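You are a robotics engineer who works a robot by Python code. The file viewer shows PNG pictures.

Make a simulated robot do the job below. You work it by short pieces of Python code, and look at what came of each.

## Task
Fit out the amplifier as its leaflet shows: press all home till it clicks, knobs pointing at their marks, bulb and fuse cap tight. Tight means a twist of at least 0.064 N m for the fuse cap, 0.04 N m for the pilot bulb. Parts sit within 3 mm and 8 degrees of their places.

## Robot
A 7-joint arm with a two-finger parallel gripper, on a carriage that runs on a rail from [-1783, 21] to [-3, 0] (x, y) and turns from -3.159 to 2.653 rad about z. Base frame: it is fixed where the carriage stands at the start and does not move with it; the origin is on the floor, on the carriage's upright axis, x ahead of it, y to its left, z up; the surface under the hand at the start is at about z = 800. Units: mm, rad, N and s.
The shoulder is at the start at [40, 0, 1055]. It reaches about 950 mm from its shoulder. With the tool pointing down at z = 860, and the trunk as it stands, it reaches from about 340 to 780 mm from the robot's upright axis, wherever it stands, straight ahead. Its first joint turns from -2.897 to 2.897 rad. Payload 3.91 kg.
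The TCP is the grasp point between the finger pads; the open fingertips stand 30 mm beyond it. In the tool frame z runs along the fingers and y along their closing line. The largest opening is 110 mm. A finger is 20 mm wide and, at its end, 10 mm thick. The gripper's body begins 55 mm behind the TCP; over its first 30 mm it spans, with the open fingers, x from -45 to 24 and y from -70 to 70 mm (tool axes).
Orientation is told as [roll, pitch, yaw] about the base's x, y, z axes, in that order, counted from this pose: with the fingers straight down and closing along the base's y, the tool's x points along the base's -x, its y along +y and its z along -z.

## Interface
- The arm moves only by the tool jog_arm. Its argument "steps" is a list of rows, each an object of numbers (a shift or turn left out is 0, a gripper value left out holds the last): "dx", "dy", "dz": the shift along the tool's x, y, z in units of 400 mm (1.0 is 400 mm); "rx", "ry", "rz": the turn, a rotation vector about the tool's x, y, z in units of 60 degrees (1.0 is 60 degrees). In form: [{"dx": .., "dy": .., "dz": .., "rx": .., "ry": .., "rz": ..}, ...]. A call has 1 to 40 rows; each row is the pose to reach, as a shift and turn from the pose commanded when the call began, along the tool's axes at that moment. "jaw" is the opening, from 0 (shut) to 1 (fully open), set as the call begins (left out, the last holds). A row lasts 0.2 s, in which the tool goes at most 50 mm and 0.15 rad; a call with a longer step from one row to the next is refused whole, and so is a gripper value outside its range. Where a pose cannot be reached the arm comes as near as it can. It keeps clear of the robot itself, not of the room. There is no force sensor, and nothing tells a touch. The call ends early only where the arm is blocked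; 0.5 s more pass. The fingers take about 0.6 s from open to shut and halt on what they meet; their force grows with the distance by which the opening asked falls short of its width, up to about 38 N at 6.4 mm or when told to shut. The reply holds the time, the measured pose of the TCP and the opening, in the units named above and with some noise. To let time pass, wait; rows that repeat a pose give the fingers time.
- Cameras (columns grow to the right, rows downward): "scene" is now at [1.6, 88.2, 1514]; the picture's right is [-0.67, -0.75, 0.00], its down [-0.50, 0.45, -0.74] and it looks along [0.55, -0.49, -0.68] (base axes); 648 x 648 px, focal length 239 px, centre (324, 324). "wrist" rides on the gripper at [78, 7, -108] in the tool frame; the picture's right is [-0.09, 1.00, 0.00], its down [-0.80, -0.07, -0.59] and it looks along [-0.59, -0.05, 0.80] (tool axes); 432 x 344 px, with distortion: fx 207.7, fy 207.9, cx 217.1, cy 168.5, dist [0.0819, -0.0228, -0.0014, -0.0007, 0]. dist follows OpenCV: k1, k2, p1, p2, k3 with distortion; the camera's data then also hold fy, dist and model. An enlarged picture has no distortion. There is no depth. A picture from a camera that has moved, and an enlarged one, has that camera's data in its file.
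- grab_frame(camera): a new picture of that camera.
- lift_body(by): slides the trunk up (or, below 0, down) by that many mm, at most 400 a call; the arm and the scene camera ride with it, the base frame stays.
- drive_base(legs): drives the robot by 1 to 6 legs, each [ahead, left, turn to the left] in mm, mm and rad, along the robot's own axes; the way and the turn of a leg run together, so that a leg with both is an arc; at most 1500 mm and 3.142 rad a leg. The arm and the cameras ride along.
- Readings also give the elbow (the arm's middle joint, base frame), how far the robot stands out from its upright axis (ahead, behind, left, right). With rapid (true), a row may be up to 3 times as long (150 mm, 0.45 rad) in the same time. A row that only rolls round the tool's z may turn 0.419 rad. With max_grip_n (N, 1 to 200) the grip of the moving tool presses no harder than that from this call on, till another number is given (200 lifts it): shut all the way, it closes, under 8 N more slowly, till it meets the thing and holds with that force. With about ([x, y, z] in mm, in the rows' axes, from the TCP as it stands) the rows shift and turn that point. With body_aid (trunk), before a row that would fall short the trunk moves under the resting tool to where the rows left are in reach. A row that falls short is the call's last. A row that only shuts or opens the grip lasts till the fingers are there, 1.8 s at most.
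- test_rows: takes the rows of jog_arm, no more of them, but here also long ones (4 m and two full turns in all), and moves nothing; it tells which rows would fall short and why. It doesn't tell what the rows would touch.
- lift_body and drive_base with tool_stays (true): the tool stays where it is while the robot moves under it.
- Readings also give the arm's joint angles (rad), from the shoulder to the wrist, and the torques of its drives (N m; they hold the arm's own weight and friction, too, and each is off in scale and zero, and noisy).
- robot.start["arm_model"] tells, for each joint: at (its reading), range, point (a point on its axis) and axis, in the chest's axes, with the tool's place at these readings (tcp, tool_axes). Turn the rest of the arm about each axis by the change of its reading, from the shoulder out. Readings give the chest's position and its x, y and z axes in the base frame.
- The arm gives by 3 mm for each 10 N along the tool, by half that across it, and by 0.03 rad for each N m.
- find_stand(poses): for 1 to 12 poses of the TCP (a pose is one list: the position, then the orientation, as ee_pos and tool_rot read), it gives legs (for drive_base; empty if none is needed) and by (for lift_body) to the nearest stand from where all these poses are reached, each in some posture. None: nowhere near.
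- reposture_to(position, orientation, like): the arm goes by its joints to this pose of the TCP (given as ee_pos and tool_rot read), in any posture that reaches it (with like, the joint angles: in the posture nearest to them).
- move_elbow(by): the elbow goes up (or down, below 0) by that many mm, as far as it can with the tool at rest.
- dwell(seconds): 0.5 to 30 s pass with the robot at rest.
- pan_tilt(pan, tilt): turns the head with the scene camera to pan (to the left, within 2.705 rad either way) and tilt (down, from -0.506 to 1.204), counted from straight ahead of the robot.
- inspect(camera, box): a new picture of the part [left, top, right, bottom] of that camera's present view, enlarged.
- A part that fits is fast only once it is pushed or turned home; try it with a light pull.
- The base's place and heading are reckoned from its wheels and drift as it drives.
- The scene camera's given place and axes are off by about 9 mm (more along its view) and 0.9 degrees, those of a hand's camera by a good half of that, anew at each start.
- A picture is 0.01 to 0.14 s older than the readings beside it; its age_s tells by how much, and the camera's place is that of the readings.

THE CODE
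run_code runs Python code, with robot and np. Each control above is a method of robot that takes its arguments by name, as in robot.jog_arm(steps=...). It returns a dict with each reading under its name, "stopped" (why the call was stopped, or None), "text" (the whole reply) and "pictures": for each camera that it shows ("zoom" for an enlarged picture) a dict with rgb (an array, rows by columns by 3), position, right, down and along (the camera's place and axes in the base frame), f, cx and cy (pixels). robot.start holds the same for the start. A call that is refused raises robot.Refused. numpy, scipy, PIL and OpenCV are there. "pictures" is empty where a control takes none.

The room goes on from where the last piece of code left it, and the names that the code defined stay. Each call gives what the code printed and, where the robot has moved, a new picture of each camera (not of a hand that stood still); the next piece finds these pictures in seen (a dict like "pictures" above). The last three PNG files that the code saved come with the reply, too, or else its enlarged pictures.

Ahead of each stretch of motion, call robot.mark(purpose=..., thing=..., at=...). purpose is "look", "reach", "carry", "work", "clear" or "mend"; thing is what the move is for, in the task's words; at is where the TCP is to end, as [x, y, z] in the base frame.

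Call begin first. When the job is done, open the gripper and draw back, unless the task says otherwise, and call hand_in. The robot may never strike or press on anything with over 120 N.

Request:
begin()

```text
The code runs in /workdir/runs/start0.
time_s: 0.0
ee_pos: [166.3, -468.3, 1148.4]
tool_rot: [0.0, 0.002, 0.0]
width: 110.2
joint angles: [1.154, 0.248, -0.188, 1.604, 0.047, 1.295, -1.349]
joint torques: [0.14, -14.95, -0.48, -8.49, -0.03, -0.1, -0.06]
elbow: [85.7, -121.6, 1414.3]
trunk travel left (down, up): [-500.0, 90.0]
robot x, y, heading: [2.3, 0.5, 0.003]
stands out: [212.0, 1994.0, 231.0, 538.0]
chest position: [-0.4, -1.3, 1055.5]
chest axes: [[1.0, 0.0, 0.0], [0.0, 1.0, 0.0], [0.0, 0.0, 1.0]]
head pan, tilt: [-0.73, 0.742]
at 0 s; pictures: scene, wrist
```

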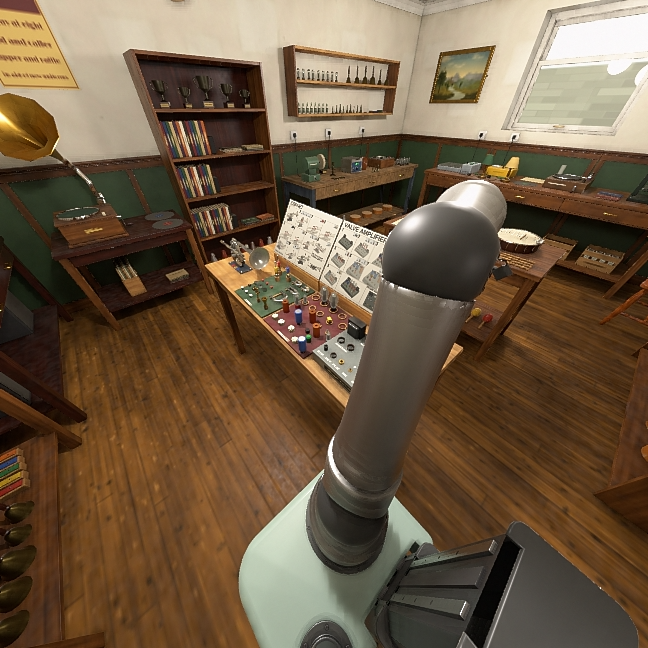

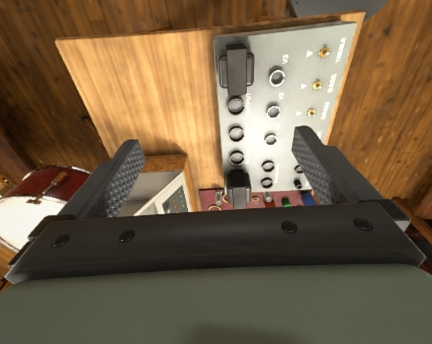

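```python
import numpy as np, json
from PIL import Image
print({k:(v if k!='pictures' else list(v)) for k,v in robot.start.items()})
for k,p in robot.start['pictures'].items():
    print(k,{a:(b if a!='rgb' else b.shape) for a,b in p.items()})
r=robot.inspect(camera='scene',box=[300,200,410,310])
print(r['text']); 
z=r['pictures']['zoom']; print({a:(b if a!='rgb' else b.shape) for a,b in z.items()})
Image.fromarray(z['rgb']).save('a.png')
r=robot.inspect(camera='scene',box=[265,280,375,390])
Image.fromarray(r['pictures']['zoom']['rgb']).save('b.png')
r=robot.inspect(camera='scene',box=[195,180,345,330])
Image.fromarray(r['pictures']['zoom']['rgb']).save('c.png')
```

```text
{'stopped': None, 'text': 'time_s: 0.0\nee_pos: [166.3, -468.3, 1148.4]\ntool_rot: [0.0, 0.002, 0.0]\nwidth: 110.2\njoint angles: [1.154, 0.248, -0.188, 1.604, 0.047, 1.295, -1.349]\njoint torques: [0.14, -14.95, -0.48, -8.49, -0.03, -0.1, -0.06]\nelbow: [85.7, -121.6, 1414.3]\ntrunk travel left (down, up): [-500.0, 90.0]\nrobot x, y, heading: [2.3, 0.5, 0.003]\nstands out: [212.0, 1994.0, 231.0, 538.0]\nchest position: [-0.4, -1.3, 1055.5]\nchest axes: [[1.0, 0.0, 0.0], [0.0, 1.0, 0.0], [0.0, 0.0, 1.0]]\nhead pan, tilt: [-0.73, 0.742]', 'time_s': 0.0, 'ee_pos': [166.3, -468.3, 1148.4], 'tool_rot': [0.0, 0.002, 0.0], 'width': 110.2, 'joint angles': [1.154, 0.248, -0.188, 1.604, 0.047, 1.295, -1.349], 'joint torques': [0.14, -14.95, -0.48, -8.49, -0.03, -0.1, -0.06], 'elbow': [85.7, -121.6, 1414.3], 'trunk travel left (down, up)': [-500.0, 90.0], 'robot x, y, heading': [2.3, 0.5, 0.003], 'stands out': [212.0, 1994.0, 231.0, 538.0], 'chest position': [-0.4, -1.3, 1055.5], 'chest axes': [[1.0, 0.0, 0.0], [0.0, 1.0, 0.0], [0.0, 0.0, 1.0]], 'head pan, tilt': [-0.73, 0.742], 'pictures': ['scene', 'wrist'],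 'arm_model': {'at': [1.15349, 0.24714, -0.18815, 1.60466, 0.04765, 1.29434, -1.34914], 'range': [[-2.86234, 2.86234], [-1.46608, 2.05949], [-2.56563, 2.56563], [0.03491, 2.56563], [-2.86234, 2.86234], [-2.00713, 2.00713], [-3.00197, 3.00197]], 'point': [[40.0, 0.0, -160.0], [40.0, 0.0, 0.0], [51.3, -25.5, 110.5], [85.8, -120.8, 359.4], [114.2, -238.5, 364.3], [166.0, -468.3, 297.4], [166.0, -468.3, 227.4]], 'axis': [[0.0, 0.0, -1.0], [0.9142, 0.4052, 0.0], [0.0991, -0.2236, 0.9696], [0.9716, 0.2323, -0.0457], [0.2116, -0.9385, -0.2729], [0.9755, 0.2199, 0.0001], [0.0, 0.0001, -1.0]], 'slides': [False, False, False, False, False, False, False], 'tcp': [166.0, -468.3, 92.4], 'tool_axes': [[-1.0, -0.0001, 0.0], [-0.0001, 1.0, 0.0001], [0.0, 0.0001, -1.0]]}}
scene {'position': array([   1.6,   88.2, 1514. ]), 'right': array([-0.6669, -0.7452,  0.    ]), 'down': array([-0.5032,  0.4504, -0.7375]), 'along': array([ 0.5496, -0.4918, -0.6753]), 'f': 239.3, 'cx': 324.0, 'cy': 324.0, 'age_s': 0.137, 'rgb': (648, 648, 3)}
wrist {'position': array([  87. , -462.3, 1256.8]), 'right': array([ 0.0884,  0.9961, -0.    ]), 'down': array([ 0.8011, -0.0711,  0.5944]), 'along': array([ 0.592 , -0.0526, -0.8042]), 'f': 207.7, 'cx': 217.1, 'cy': 168.5, 'fy': 207.9, 'dist': array([ 0.0819, -0.0228, -0.0014, -0.0007,  0.    ]), 'model': 'radial', 'age_s': 0.132, 'rgb': (344, 432, 3)}
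5.89 times; it has an f, cx and cy of its own
{'position': array([   1.6,   88.2, 1514. ]), 'right': array([-0.6669, -0.7452,  0.    ]), 'down': array([-0.5032,  0.4504, -0.7375]), 'along': array([ 0.5496, -0.4918, -0.6753]), 'f': 1409.7, 'cx': 141.4, 'cy': 730.5, 'age_s': 0.137, 'rgb': (648, 648, 3)}
at 0 s; pictures: a.png, b.png, c.png
```

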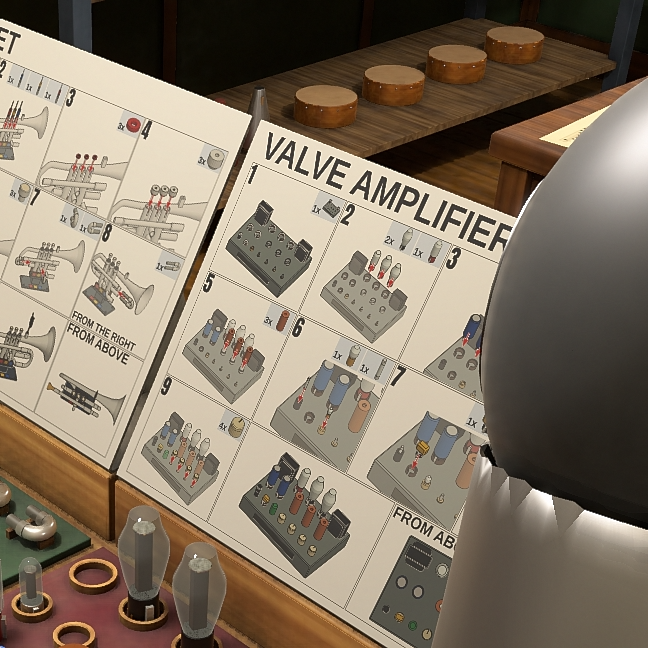

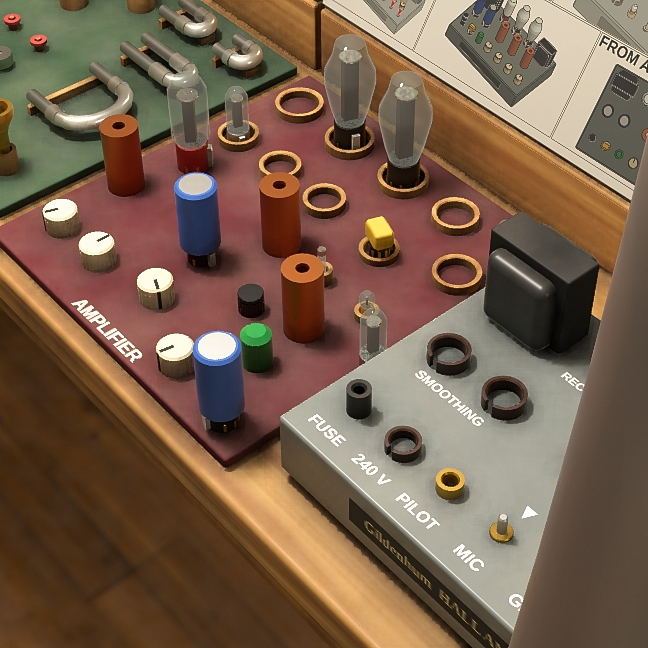

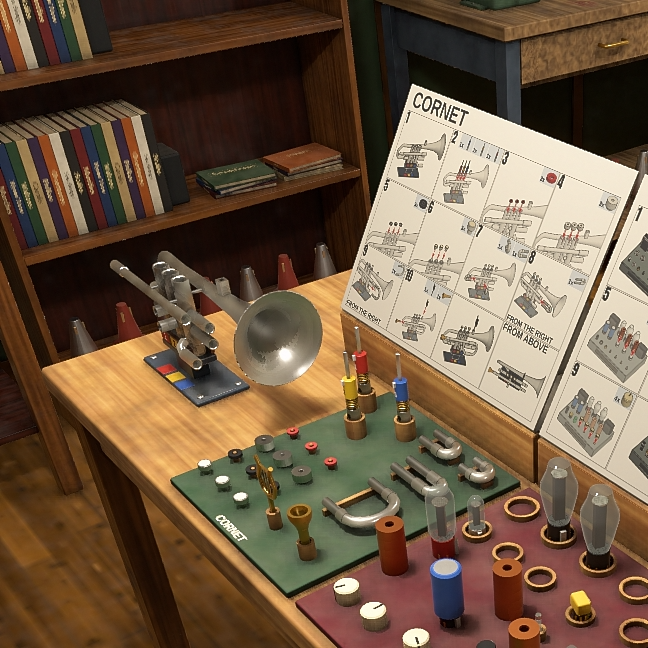

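```python
import cv2
from scipy.spatial.transform import Rotation as Rot
np.set_printoptions(precision=2,suppress=True,linewidth=160)
def ray(p,u,v):
    if 'dist' in p and p.get('dist') is not None and np.any(p['dist']):
        K=np.array([[p['f'],0,p['cx']],[0,p.get('fy',p['f']),p['cy']],[0,0,1]])
        x,y=cv2.undistortPoints(np.array([[[u,v]]],float),K,np.array(p['dist'],float))[0,0]
    else:
        x=(u-p['cx'])/p['f']; y=(v-p['cy'])/p.get('fy',p['f'])
    d=x*np.array(p['right'])+y*np.array(p['down'])+np.array(p['along'])
    return np.array(p['position'],float),d/np.linalg.norm(d)
def onz(p,u,v,z):
    o,d=ray(p,u,v); return o+d*(z-o[2])/d[2]
def proj(p,X):
    X=np.atleast_2d(np.array(X,float))-p['position']
    x=X@p['right']/(X@p['along']); y=X@p['down']/(X@p['along'])
    if 'dist' in p and p.get('dist') is not None:
        k1,k2,p1,p2,k3=p['dist']; r2=x*x+y*y; s=1+k1*r2+k2*r2*r2+k3*r2**3
        x,y=x*s+2*p1*x*y+p2*(r2+2*x*x), y*s+p1*(r2+2*y*y)+2*p2*x*y
    return np.stack([p['f']*x+p['cx'],p.get('fy',p['f'])*y+p['cy']],1)
PICS={}
def zoom(cam,box,name,save=True):
    r=robot.inspect(camera=cam,box=[float(b) for b in box]); z=r['pictures']['zoom']; PICS[name]=z
    if save: Image.fromarray(z['rgb']).save(name+'.png')
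    return z
S0=robot.start['pictures']['scene']; W0=robot.start['pictures']['wrist']
for n,(u,v) in dict(tableL=(204,267),tableR=(463,348),matc=(303,358),matL=(264,318),matB=(318,293),leafbase=(320,285)).items():
    print(n,onz(S0,u,v,760),onz(S0,u,v,800))
for n,(u,v) in dict(t1=(56,39),t2=(363,13),amp1=(214,35),amp2=(356,22)).items():
    print(n,onz(W0,u,v,760),onz(W0,u,v,800))
zoom('wrist',[200,10,370,145],'w0a')
zoom('wrist',[190,110,330,222],'w0b')
zoom('scene',[320,215,400,295],'s0a')
```

```text
tableL [1516.58 -251.94  760.  ] [1436.21 -233.9   800.  ]
tableR [ 114.06 -796.84  760.  ] [ 108.1  -749.89  800.  ]
matc [ 520.29 -262.09  760.  ] [ 492.77 -243.51  800.  ]
matL [ 838.97 -274.84  760.  ] [ 794.54 -255.59  800.  ]
matB [ 822.9  -602.99  760.  ] [ 779.33 -566.32  800.  ]
leafbase [ 874.66 -662.6   760.  ] [ 828.34 -622.77  800.  ]
t1 [ 111.17 -781.38  760.  ] [ 109.23 -755.69  800.  ]
t2 [ 121.65 -194.51  760.  ] [ 118.86 -216.07  800.  ]
amp1 [ 125.83 -471.81  760.  ] [ 122.7  -471.05  800.  ]
amp2 [ 133.95 -202.75  760.  ] [ 130.17 -223.65  800.  ]
at 0 s; pictures: w0a.png, w0b.png, s0a.png
```

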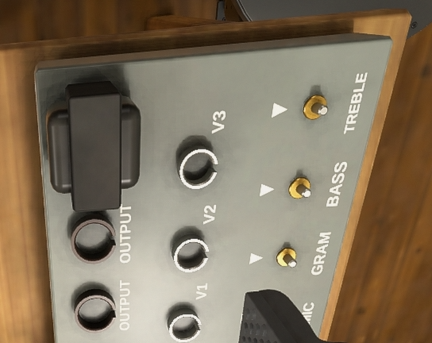

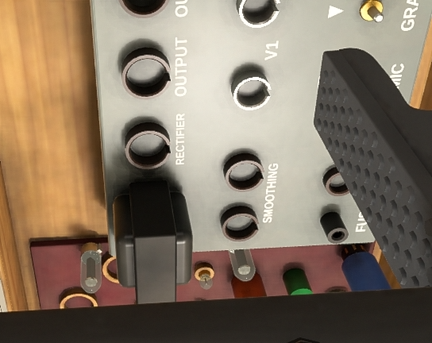

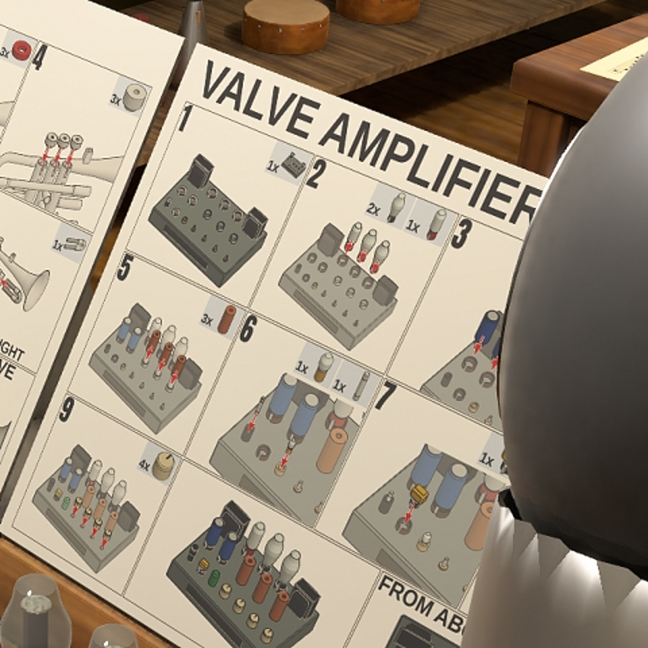

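```python
def tri(obs):
    A=np.zeros((3,3));b=np.zeros(3);R=[]
    for p,u,v in obs:
        o,d=ray(p,u,v); M=np.eye(3)-np.outer(d,d); A+=M;b+=M@o;R.append((o,M))
    X=np.linalg.solve(A,b)
    return X,[round(float(np.linalg.norm(M@(X-o))),1) for o,M in R]
sb=zoom('scene',[265,280,375,390],'sb',save=False)
w=PICS['w0b']
print(tri([(sb,449,350),(w,240,222)]))
print(tri([(sb,504,393),(w,243,172)]))
print(tri([(sb,359,388),(w,338,232)]))
for n,(u,v) in dict(matc=(226,466),matL=(0,247),matB=(310,76),out1=(349,140),out2=(402,178),rect=(193,165),knob=(60,225)).items():
    print(n,onz(sb,u,v,750),onz(sb,u,v,770))
print(robot.find_stand(poses=[[700,-500,830,0,0,0]]))
zoom('scene',[265,282,325,342],'p1')
zoom('scene',[290,282,350,342],'p2')
zoom('scene',[280,315,340,375],'p3')
```

```text
(array([ 420.3 , -371.38,  872.32]), [1.8, 1.8])
(array([ 372.75, -371.49,  871.1 ]), [1.8, 1.8])
(array([ 425.49, -299.35,  885.45]), [1.9, 1.9])
matc [ 521.64 -264.26  750.  ] [ 508.03 -255.03  770.  ]
matL [ 822.11 -268.09  750.  ] [ 800.63 -258.76  770.  ]
matB [ 835.91 -611.19  750.  ] [ 814.07 -592.89  770.  ]
out1 [ 738.86 -573.2   750.  ] [ 719.56 -555.88  770.  ]
out2 [ 669.05 -571.59  750.  ] [ 651.58 -554.32  770.  ]
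rect [ 802.63 -448.99  750.  ] [ 781.66 -434.93  770.  ]
knob [ 812.62 -319.36  750.  ] [ 791.39 -308.69  770.  ]
{'stopped': None, 'text': 'legs: None\nby: None', 'legs': None, 'by': None, 'pictures': {}}
at 0 s; pictures: scene, wrist, p1.png, p2.png, p3.png
```

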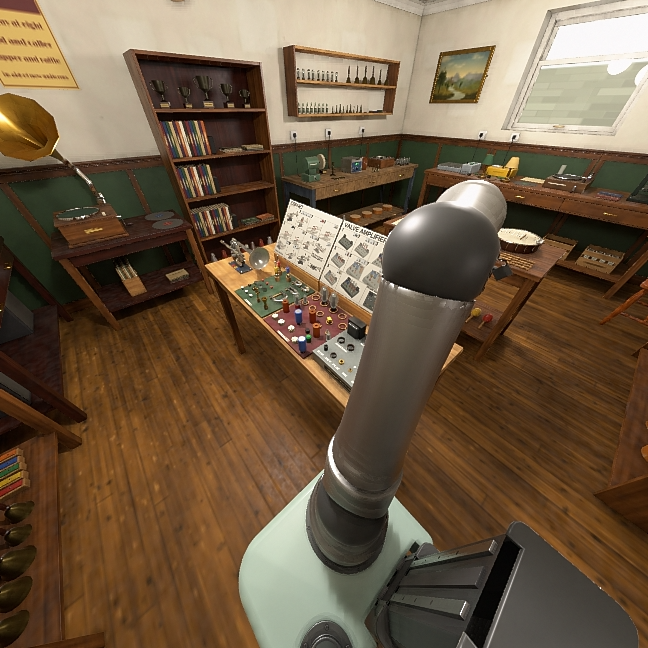

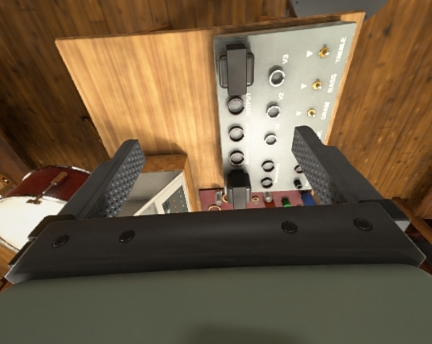

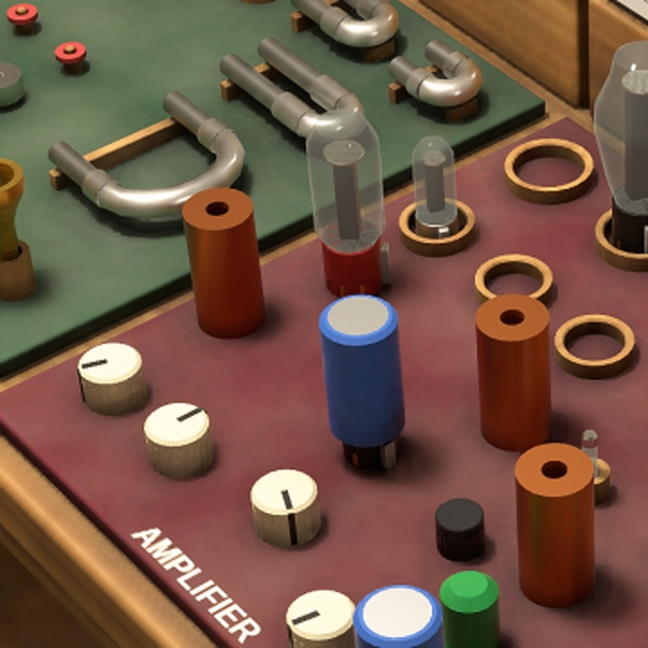

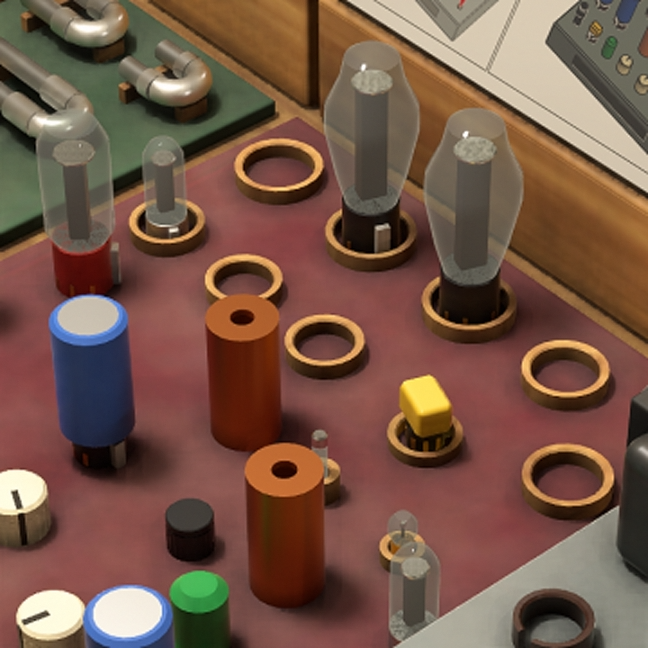

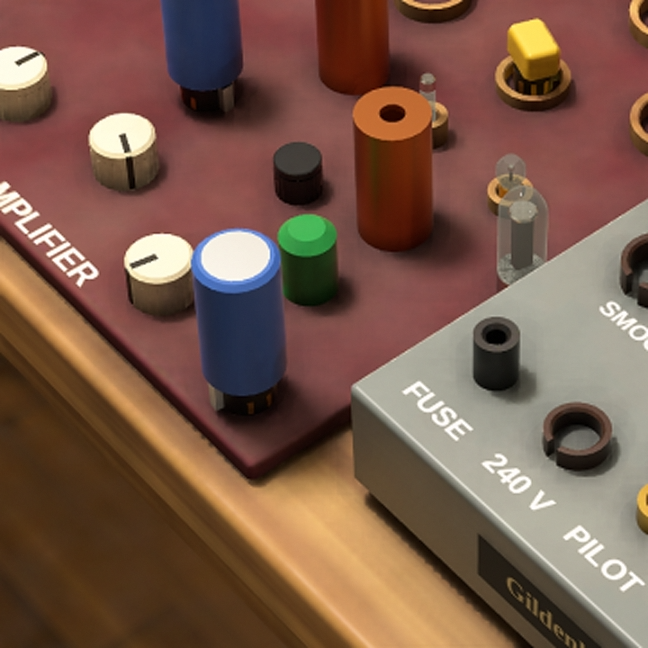

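```python
import time
AM=robot.start['arm_model']
Q0=np.array(AM['at']);PT=np.array(AM['point']);AX=np.array(AM['axis']);AX/=np.linalg.norm(AX,axis=1)[:,None]
RNG=np.array(AM['range']);TCP0=np.array(AM['tcp']);TA0=np.array(AM['tool_axes']).T
R0=np.diag([-1.,1,-1])
def rpy2R(rpy): return Rot.from_euler('xyz',rpy).as_matrix()@R0
def R2rpy(R): return Rot.from_matrix(R@R0.T).as_euler('xyz')
def fk(q,full=False):
    R=np.eye(3);t=np.zeros(3);P=[];A=[]
    for i in range(7):
        P.append(R@PT[i]+t);A.append(R@AX[i])
        Ri=Rot.from_rotvec(AX[i]*(q[i]-Q0[i])).as_matrix()
        t=R@(PT[i]-Ri@PT[i])+t;R=R@Ri
    if full: return R@TCP0+t,R@TA0,np.array(P),np.array(A)
    return R@TCP0+t,R@TA0
p,R,P,A=fk(np.zeros(7),True);print(p,R,P,A)
for n,(u,v) in dict(matc=(226,464),matL=(0,245),matB=(310,76),out1=(349,143),out2=(402,181),rect=(193,166),sv1=(238,136),can1=(125,185),can2=(281,247),can3=(303,331),cap1=(202,260),cap2=(220,424),knob1=(62,227),knob2=(99,261),knob3=(157,299),knob4=(176,366),fcap=(251,309),jewel=(257,362),plug=(379,253),fuse=(322,278),bulb=(366,314)).items():
    X=onz(sb,u,v,806);print(n,X,round(np.hypot(X[0],X[1])),round(np.hypot(X[0]-40,X[1])))
r=robot.grab_frame(camera='wrist');print(r.keys());print(r['text'])
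r=robot.test_rows(steps=[{'dx':-0.5}]);print(r)
```

```text
[ 40.06  -0.02 945.05] [[ 1.  0.  0.]
 [-0.  1. -0.]
 [-0.  0.  1.]] [[  40.      0.   -160.  ]
 [  40.      0.      0.  ]
 [  40.01   -0.    113.97]
 [  77.82   -0.01  380.04]
 [  40.01    0.02  495.16]
 [  40.06    0.01  740.05]
 [  40.06    0.    810.05]] [[ 0.  0. -1.]
 [ 0.  1.  0.]
 [-0. -0.  1.]
 [ 0.  1.  0.]
 [-0.  0.  1.]
 [ 0.  1.  0.]
 [ 0. -0.  1.]]
matc [ 484.81 -239.44  806.  ] 541 505
matL [ 763.92 -243.17  806.  ] 802 764
matB [ 774.75 -559.93  806.  ] 956 924
out1 [ 681.84 -522.05  806.  ] 859 827
out2 [ 617.4  -520.64  806.  ] 808 777
rect [ 742.9  -408.84  806.  ] 848 813
sv1 [ 749.68 -460.29  806.  ] 880 846
can1 [ 759.56 -354.34  806.  ] 838 802
can2 [ 621.27 -399.2   806.  ] 738 705
can3 [ 542.95 -354.05  806.  ] 648 615
cap1 [ 649.33 -346.18  806.  ] 736 701
cap2 [ 514.01 -257.37  806.  ] 575 539
knob1 [ 750.19 -289.33  806.  ] 804 767
knob2 [ 699.47 -288.51  806.  ] 757 720
knob3 [ 637.84 -296.58  806.  ] 703 667
knob4 [ 575.47 -267.14  806.  ] 634 598
fcap [ 584.6  -340.65  806.  ] 677 642
jewel [ 541.3  -310.98  806.  ] 624 590
plug [ 567.28 -449.48  806.  ] 724 693
fuse [ 575.12 -399.82  806.  ] 700 668
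bulb [ 525.92 -398.59  806.  ] 660 628
dict_keys(['stopped', 'text', 'taken', 'pictures'])
taken
{'stopped': None, 'text': 'every row is in reach', 'every row is in reach': '', 'pictures': {}}
at 0 s; pictures: scene, wrist
```

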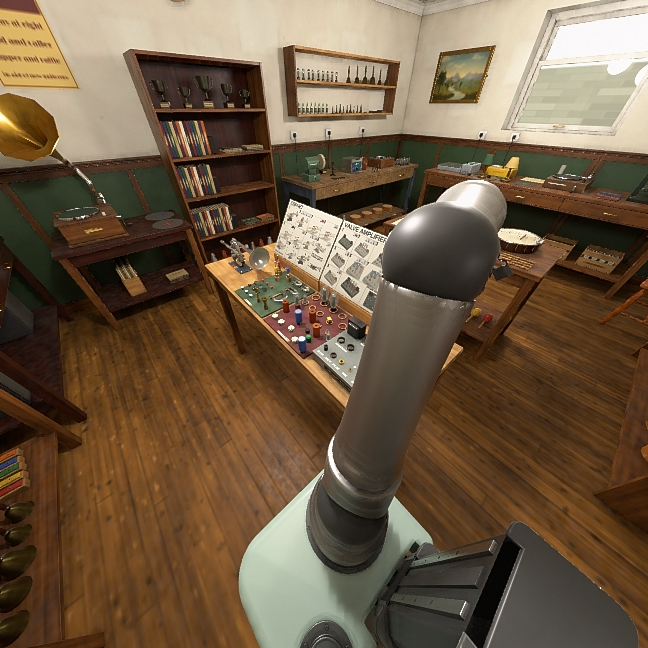

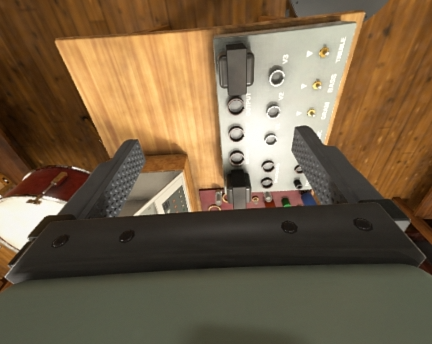

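```python
import pickle
def hires(cam,box,name=None,mag=6):
    W,H=(432,344) if cam=='wrist' else (648,648)
    tw,th=W/mag,H/mag
    l,t,r,b=box
    nx=max(1,int(np.ceil((r-l)/(tw*0.86))));ny=max(1,int(np.ceil((b-t)/(th*0.86))))
    xs=np.linspace(l,max(l,r-tw),nx);ys=np.linspace(t,max(t,b-th),ny)
    T=[]
    for y in ys:
        for x in xs:
            x=min(x,W-tw);y=min(y,H-th)
            T.append(robot.inspect(camera=cam,box=[float(x),float(y),float(x+tw),float(y+th)])['pictures']['zoom'])
    F=(207.7 if cam=='wrist' else 239.3)*mag
    ext=np.array([[-z['cx']/z['f'],-z['cy']/z['f'],(z['rgb'].shape[1]-z['cx'])/z['f'],(z['rgb'].shape[0]-z['cy'])/z['f']] for z in T])
    x0,y0=ext[:,0].min(),ext[:,1].min();x1,y1=ext[:,2].max(),ext[:,3].max()
    w,h=int((x1-x0)*F),int((y1-y0)*F)
    acc=np.zeros((h,w,3),np.float32);ws=np.zeros((h,w),np.float32)
    for z in T:
        s=F/z['f']
        M=np.array([[s,0,(0.5-z['cx'])*s-x0*F-0.5],[0,s,(0.5-z['cy'])*s-y0*F-0.5]])
        hh,ww=z['rgb'].shape[:2]
        wt=np.minimum.outer(np.minimum(np.arange(hh)+1,hh-np.arange(hh)),np.minimum(np.arange(ww)+1,ww-np.arange(ww))).astype(np.float32)**2
        a=cv2.warpAffine(z['rgb'].astype(np.float32),M,(w,h),flags=cv2.INTER_CUBIC,borderMode=cv2.BORDER_REPLICATE);m=cv2.warpAffine(wt,M,(w,h))
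        acc+=a*m[...,None];ws+=m
    img=np.clip(acc/np.maximum(ws,1e-6)[...,None],0,255).astype(np.uint8)
    P=dict(rgb=img,f=F,cx=-x0*F-0.5,cy=-y0*F-0.5,cam=cam,tiles=[{k:v for k,v in z.items() if k!='rgb'} for z in T])
    for k in ['position','right','down','along']: P[k]=np.mean([z[k] for z in T],0)
    if name: PICS[name]=P
    return P
t=time.time()
P=hires('wrist',[120,5,375,225],'W0')
print(time.time()-t,P['rgb'].shape,len(P['tiles']))
for z in P['tiles'][:7]: print(z['position'],z['along'],z['right'],z['f'],z['cx'],z['cy'],z.get('fy'))
Image.fromarray(P['rgb']).save('W0.png')
t=time.time()
P=hires('scene',[255,200,400,400],'S0');print(time.time()-t,P['rgb'].shape)
```

```text
10.672338008880615 (1284, 1500, 3) 25
[  87.  -462.3 1256.8] [ 0.59 -0.05 -0.8 ] [ 0.09  1.   -0.  ] 1286.0 580.6 973.2 None
[  87.  -462.3 1256.8] [ 0.59 -0.05 -0.8 ] [ 0.09  1.   -0.  ] 1275.9 307.1 970.4 None
[  87.  -462.3 1256.8] [ 0.59 -0.05 -0.8 ] [ 0.09  1.   -0.  ] 1278.8 33.3 971.4 None
[  87.  -462.3 1256.8] [ 0.59 -0.05 -0.8 ] [ 0.09  1.   -0.  ] 1287.4 -238.8 972.9 None
[  87.  -462.3 1256.8] [ 0.59 -0.05 -0.8 ] [ 0.09  1.   -0.  ] 1303.8 -514.0 976.2 None
[  87.  -462.3 1256.8] [ 0.59 -0.05 -0.8 ] [ 0.09  1.   -0.  ] 1275.9 581.8 733.8 None
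[  87.  -462.3 1256.8] [ 0.59 -0.05 -0.8 ] [ 0.09  1.   -0.  ] 1261.8 307.1 729.9 None
3.4230144023895264 (1200, 870, 3)
at 0 s; pictures: W0.png
```

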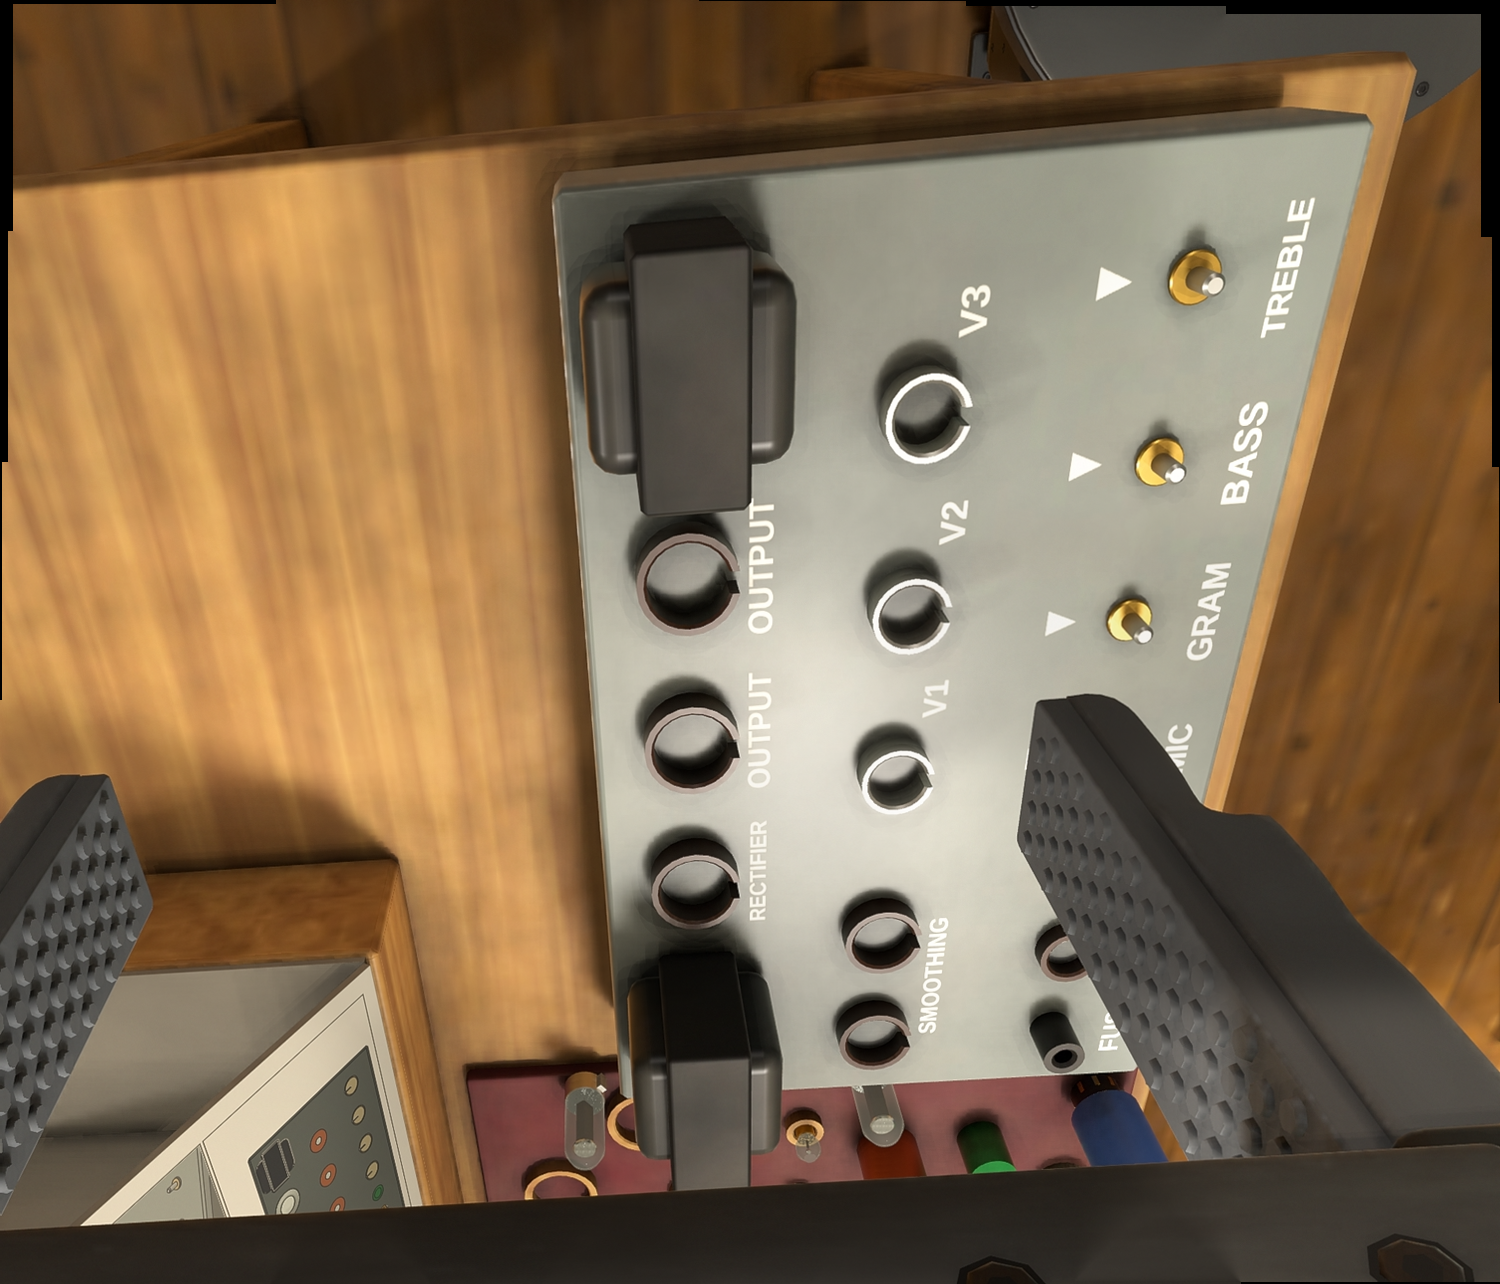

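```python
from scipy.spatial.transform import Slerp
from scipy.optimize import least_squares
D=np.radians
def Rz(a): return Rot.from_euler('z',a).as_matrix()
def Ry(a): return Rot.from_euler('y',a).as_matrix()
def TR(yaw,tilt=0.):
    # degrees; yaw = bearing in which the wrist camera looks; tilt>0: fingers lean out along that bearing
    return Rz(D(yaw))@Ry(-D(tilt))@R0
ST=dict(p=np.array([166.0,-468.3,1147.9]),R=R0.copy(),last=robot.start)
LOG=[]
def rows_of(path):
    out=[]
    for p,R in path:
        d=ST['R'].T@(p-ST['p'])/400; w=Rot.from_matrix(ST['R'].T@R).as_rotvec()/(np.pi/3)
        out.append(dict(dx=float(d[0]),dy=float(d[1]),dz=float(d[2]),rx=float(w[0]),ry=float(w[1]),rz=float(w[2])))
    return out
def plan(wps,v=40.,w=0.125,blend=25.,start=None,ease=True):
    # wps: list of (p,R[,speed]); corners are rounded, the ends eased
    P=[ST['p'] if start is None else start[0]];Rs=[ST['R'] if start is None else start[1]];T=[0.]
    for wp in wps:
        p=np.array(wp[0],float);R=wp[1];vv=wp[2] if len(wp)>2 else v
        a=Rot.from_matrix(Rs[-1].T@R).magnitude()
        T.append(T[-1]+max(np.linalg.norm(p-P[-1])/vv,a/w,1e-3));P.append(p);Rs.append(R)
    P=np.array(P);T=np.array(T);sl=Slerp(T,Rot.from_matrix(Rs))
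    h=(1.0 if ease else 0.0)
    n=max(1,int(np.ceil(T[-1]+2*h-1e-6)));sc=(T[-1]+2*h)/n
    path=[]
    for i in range(1,n+1):
        ts=np.clip(i*sc-h+np.linspace(-h,h,21),0,T[-1])
        p=np.stack([np.interp(ts,T,P[:,k]) for k in range(3)],1).mean(0)
        path.append((p,sl(ts).mean().as_matrix()))
    path[-1]=(P[-1],Rs[-1])
    return path
def ik(p,R,q,it=60):
    q=np.array(q,float);ch=np.array([-0.0,-0.0,1055.5])
    for _ in range(it):
        pp,RR,P,A=fk(q,True)
        e=np.r_[(p-ch-pp)/300,Rot.from_matrix(R@RR.T).as_rotvec()]
        if np.linalg.norm(e)<1e-4: break
        J=np.vstack([np.cross(A,pp-P).T/300,A.T])
        q=np.clip(q+J.T@np.linalg.solve(J@J.T+1e-4*np.eye(6),e*min(1,0.2/np.linalg.norm(e))),RNG[:,0],RNG[:,1])
    return q,np.linalg.norm(e)
def simq(path,show=True):
    q=np.array(ST['last']['joint angles']);Q=[];E=[]
    for p,R in path:
        q,e=ik(p,R,q);Q.append(q);E.append(e)
    Q=np.array(Q)
    if show: print('rows',len(path),'q end',q,'max err %.4f'%max(E),'margin',np.minimum(Q-RNG[:,0],RNG[:,1]-Q).min(0))
    return q
def test(path):
    simq(path);print(robot.test_rows(steps=rows_of(path))['text'])
def report(r):
    ST['last']=r
    p=np.array(r['ee_pos']);R=rpy2R(r['tool_rot'])
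    print('t',r['time_s'],'stopped',r['stopped'],'pos',p,'pos-cmd',p-ST['p'],'rot-cmd(deg)',np.degrees(Rot.from_matrix(R@ST['R'].T).as_rotvec()),'width',r['width'])
    print('  q',r['joint angles'],'tau',r['joint torques'])
    LOG.append(dict(cp=ST['p'].copy(),cR=ST['R'].copy(),**{k:v for k,v in r.items() if k!='pictures'}))
def run(path,width=None,**kw):
    assert len(path)<=40,len(path)
    if width is not None: kw['jaw']=float(width/110.)
    r=robot.jog_arm(steps=rows_of(path),**kw)
    ST['p']=np.array(path[-1][0],float);ST['R']=path[-1][1].copy()
    report(r)
    if r['stopped']: print(r['text'])
    return r
def snap(box,name,cam='wrist',mag=6,save=True,scale=1.0):
    P=hires(cam,box,name,mag);r=ST['last']
    P['tp']=np.array(r['ee_pos']);P['tR']=rpy2R(r['tool_rot']);P['cp']=ST['p'].copy();P['cR']=ST['R'].copy();P['width']=r['width'];P['q']=r['joint angles']
    if save:
        im=P['rgb'] if scale==1 else cv2.resize(P['rgb'],None,fx=scale,fy=scale,interpolation=cv2.INTER_AREA)
        Image.fromarray(im).save(name+'.png')
    return P
for k in ['W0','S0']:
    P=PICS[k];r=robot.start;P['tp']=np.array(r['ee_pos']);P['tR']=rpy2R(r['tool_rot']);P['cp']=ST['p'].copy();P['cR']=ST['R'].copy();P['width']=r['width'];P['q']=r['joint angles']
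W=PICS['W0']
for n,(u,v,z) in dict(outA=(688,583,872),outB=(692,751,872),rect=(696,891,872),V3=(928,418,872),V2=(912,616,872),V1=(897,782,872),smA=(883,935,872),smB=(874,1037,872),treble=(1196,278,862),bass=(1160,462,862),gram=(1130,620,862),leafcorner=(398,860,800),sv3=(585,1082,806)).items(): print(n,onz(W,u,v,z))
print(W['tR'].T@(W['position']-W['tp']),W['tR'].T@W['right'],W['tR'].T@W['along'])
L1=(np.array([520,-370,1100.]),TR(-35,12))
path=plan([L1]);test(path)
q=simq(path);_,_,PP,_=fk(q,True);print(proj(S0,PP[1:]+[0,0,1055.5]))
```

```text
outA [ 230.91 -439.62  872.  ]
outB [ 290.16 -440.33  872.  ]
rect [ 348.29 -440.79  872.  ]
V3 [ 187.77 -368.02  872.  ]
V2 [ 248.1 -368.4  872. ]
V1 [ 308.58 -369.33  872.  ]
smA [ 374.79 -370.42  872.  ]
smB [ 426.   -371.12  872.  ]
treble [ 159.29 -293.23  862.  ]
bass [ 209.53 -293.88  862.  ]
gram [ 260.03 -294.23  862.  ]
leafcorner [ 369.58 -564.89  800.  ]
sv3 [ 500.79 -494.68  806.  ]
[  79.52    6.   -108.24] [-0.09  1.   -0.  ] [-0.59 -0.05  0.8 ]
rows 12 q end [ 0.6   0.48 -0.09  1.4   0.06  1.05 -0.09] max err 0.0000 margin [1.72 1.58 2.38 0.93 2.77 0.72 1.69]
every row is in reach
rows 12 q end [ 0.6   0.48 -0.09  1.4   0.06  1.05 -0.09] max err 0.0000 margin [1.72 1.58 2.38 0.93 2.77 0.72 1.69]
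[[349.66 502.53]
 [347.04 441.56]
 [336.26 249.64]
 [329.78 216.99]
 [324.3  216.02]
 [323.67 239.39]]
at 0 s; pictures: scene, wrist
```

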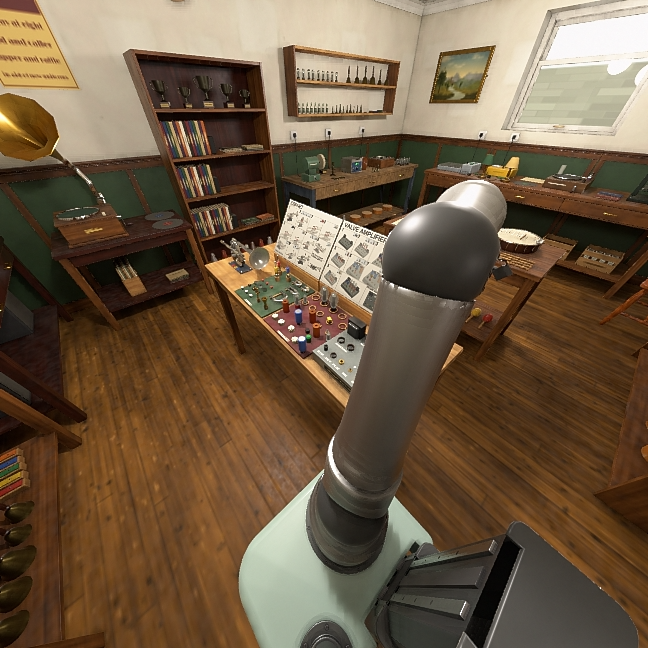

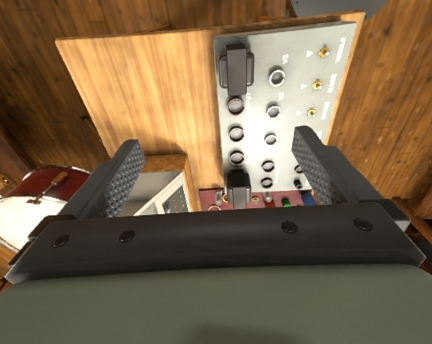

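```python
robot.mark(purpose='look',thing='leaflet and amplifier',at=[166,-468,1148])
r=robot.drive_base(legs=[[0,0,-1.0]],tool_stays=True);print(r['text'])
r=robot.pan_tilt(pan=0.08,tilt=0.8);print(r['text'])
report(r)
```

```text
time_s: 8.5
ee_pos: [159.3, -470.7, 1147.3]
tool_rot: [-0.003, 0.001, -0.02]
width: 110.2
joint angles: [0.483, 0.176, 0.269, 1.7, -0.049, 1.267, -1.199]
joint torques: [-0.15, -13.69, 0.86, -8.15, 0.04, -0.17, 0.01]
elbow: [38.0, -135.1, 1423.8]
trunk travel left (down, up): [-500.0, 90.0]
robot x, y, heading: [1.7, 2.4, -1.017]
stands out: [548.0, 1169.0, 238.0, 1745.0]
chest position: [-0.4, -1.3, 1055.5]
chest axes: [[0.5268, -0.85, 0.0], [0.85, 0.5268, 0.0], [0.0, 0.0, 1.0]]
head pan, tilt: [-0.73, 0.742]
time_s: 10.1
ee_pos: [159.3, -470.7, 1147.3]
tool_rot: [-0.003, -0.001, -0.02]
width: 110.2
joint angles: [0.483, 0.176, 0.269, 1.7, -0.049, 1.267, -1.199]
joint torques: [0.2, -13.3, 0.62, -8.39, -0.02, -0.05, -0.04]
elbow: [38.0, -135.1, 1423.8]
trunk travel left (down, up): [-500.0, 90.0]
robot x, y, heading: [1.7, 2.4, -1.017]
stands out: [548.0, 1169.0, 247.0, 1745.0]
chest position: [-0.4, -1.3, 1055.5]
chest axes: [[0.527, -0.8499, 0.0], [0.8499, 0.527, 0.0], [0.0, 0.0, 1.0]]
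head pan, tilt: [0.079, 0.799]
t 10.1 stopped None pos [ 159.3 -470.7 1147.3] pos-cmd [-6.7 -2.4 -0.6] rot-cmd(deg) [-0.17 -0.06 -1.15] width 110.2
  q [0.483, 0.176, 0.269, 1.7, -0.049, 1.267, -1.199] tau [0.2, -13.3, 0.62, -8.39, -0.02, -0.05, -0.04]
at 10 s; pictures: scene, wrist
```

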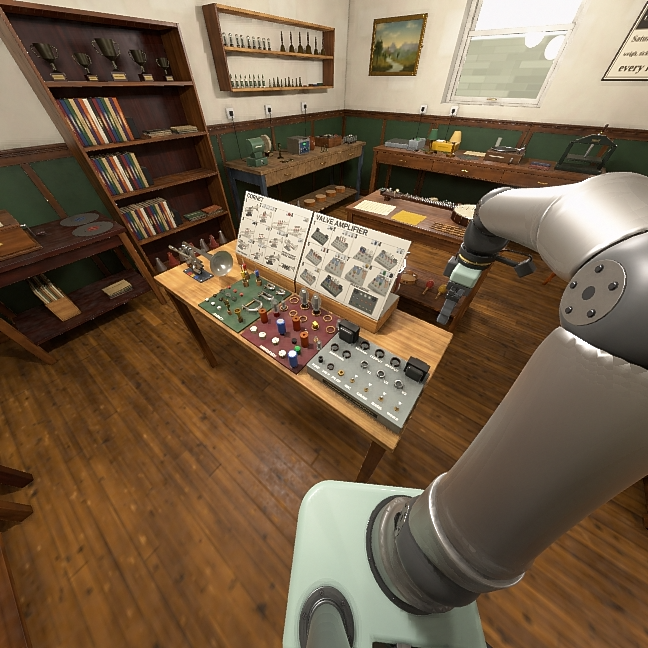

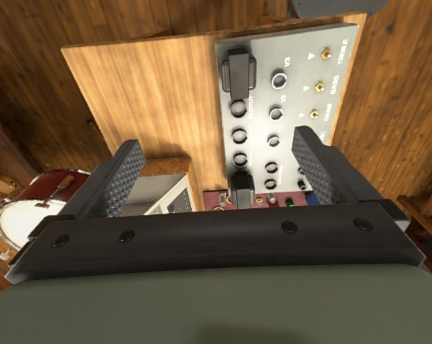

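```python
q=np.array(r['joint angles']);p_,R_=fk(q);H=Rz(-1.0158);print(H@p_+[-0.4,-1.3,1055.5],R2rpy(H@R_))
ST['p']=np.array([159.3,-470.7,1147.3]);ST['R']=rpy2R([-0.002,0.0,-0.02])
P=snap([235,200,445,440],'S1',cam='scene',save=False)
print(P['position'],P['rgb'].shape)
im=P['rgb']
Image.fromarray(cv2.resize(im[40:740,350:1070],None,fx=2,fy=2,interpolation=cv2.INTER_CUBIC)).save('leaf.png')
Image.fromarray(cv2.resize(im[500:1420,0:1220],None,fx=1.3,fy=1.3,interpolation=cv2.INTER_CUBIC)).save('work.png')
P=snap([120,5,375,225],'W1',save=False)
P=snap([425,200,545,335],'Sgrip',cam='scene')
```

```text
[ 158.88 -471.88 1148.41] [-0.   -0.   -0.02]
[ 145.    64.3 1508.8] (1440, 1260, 3)
at 10 s; pictures: leaf.png, work.png, Sgrip.png
```

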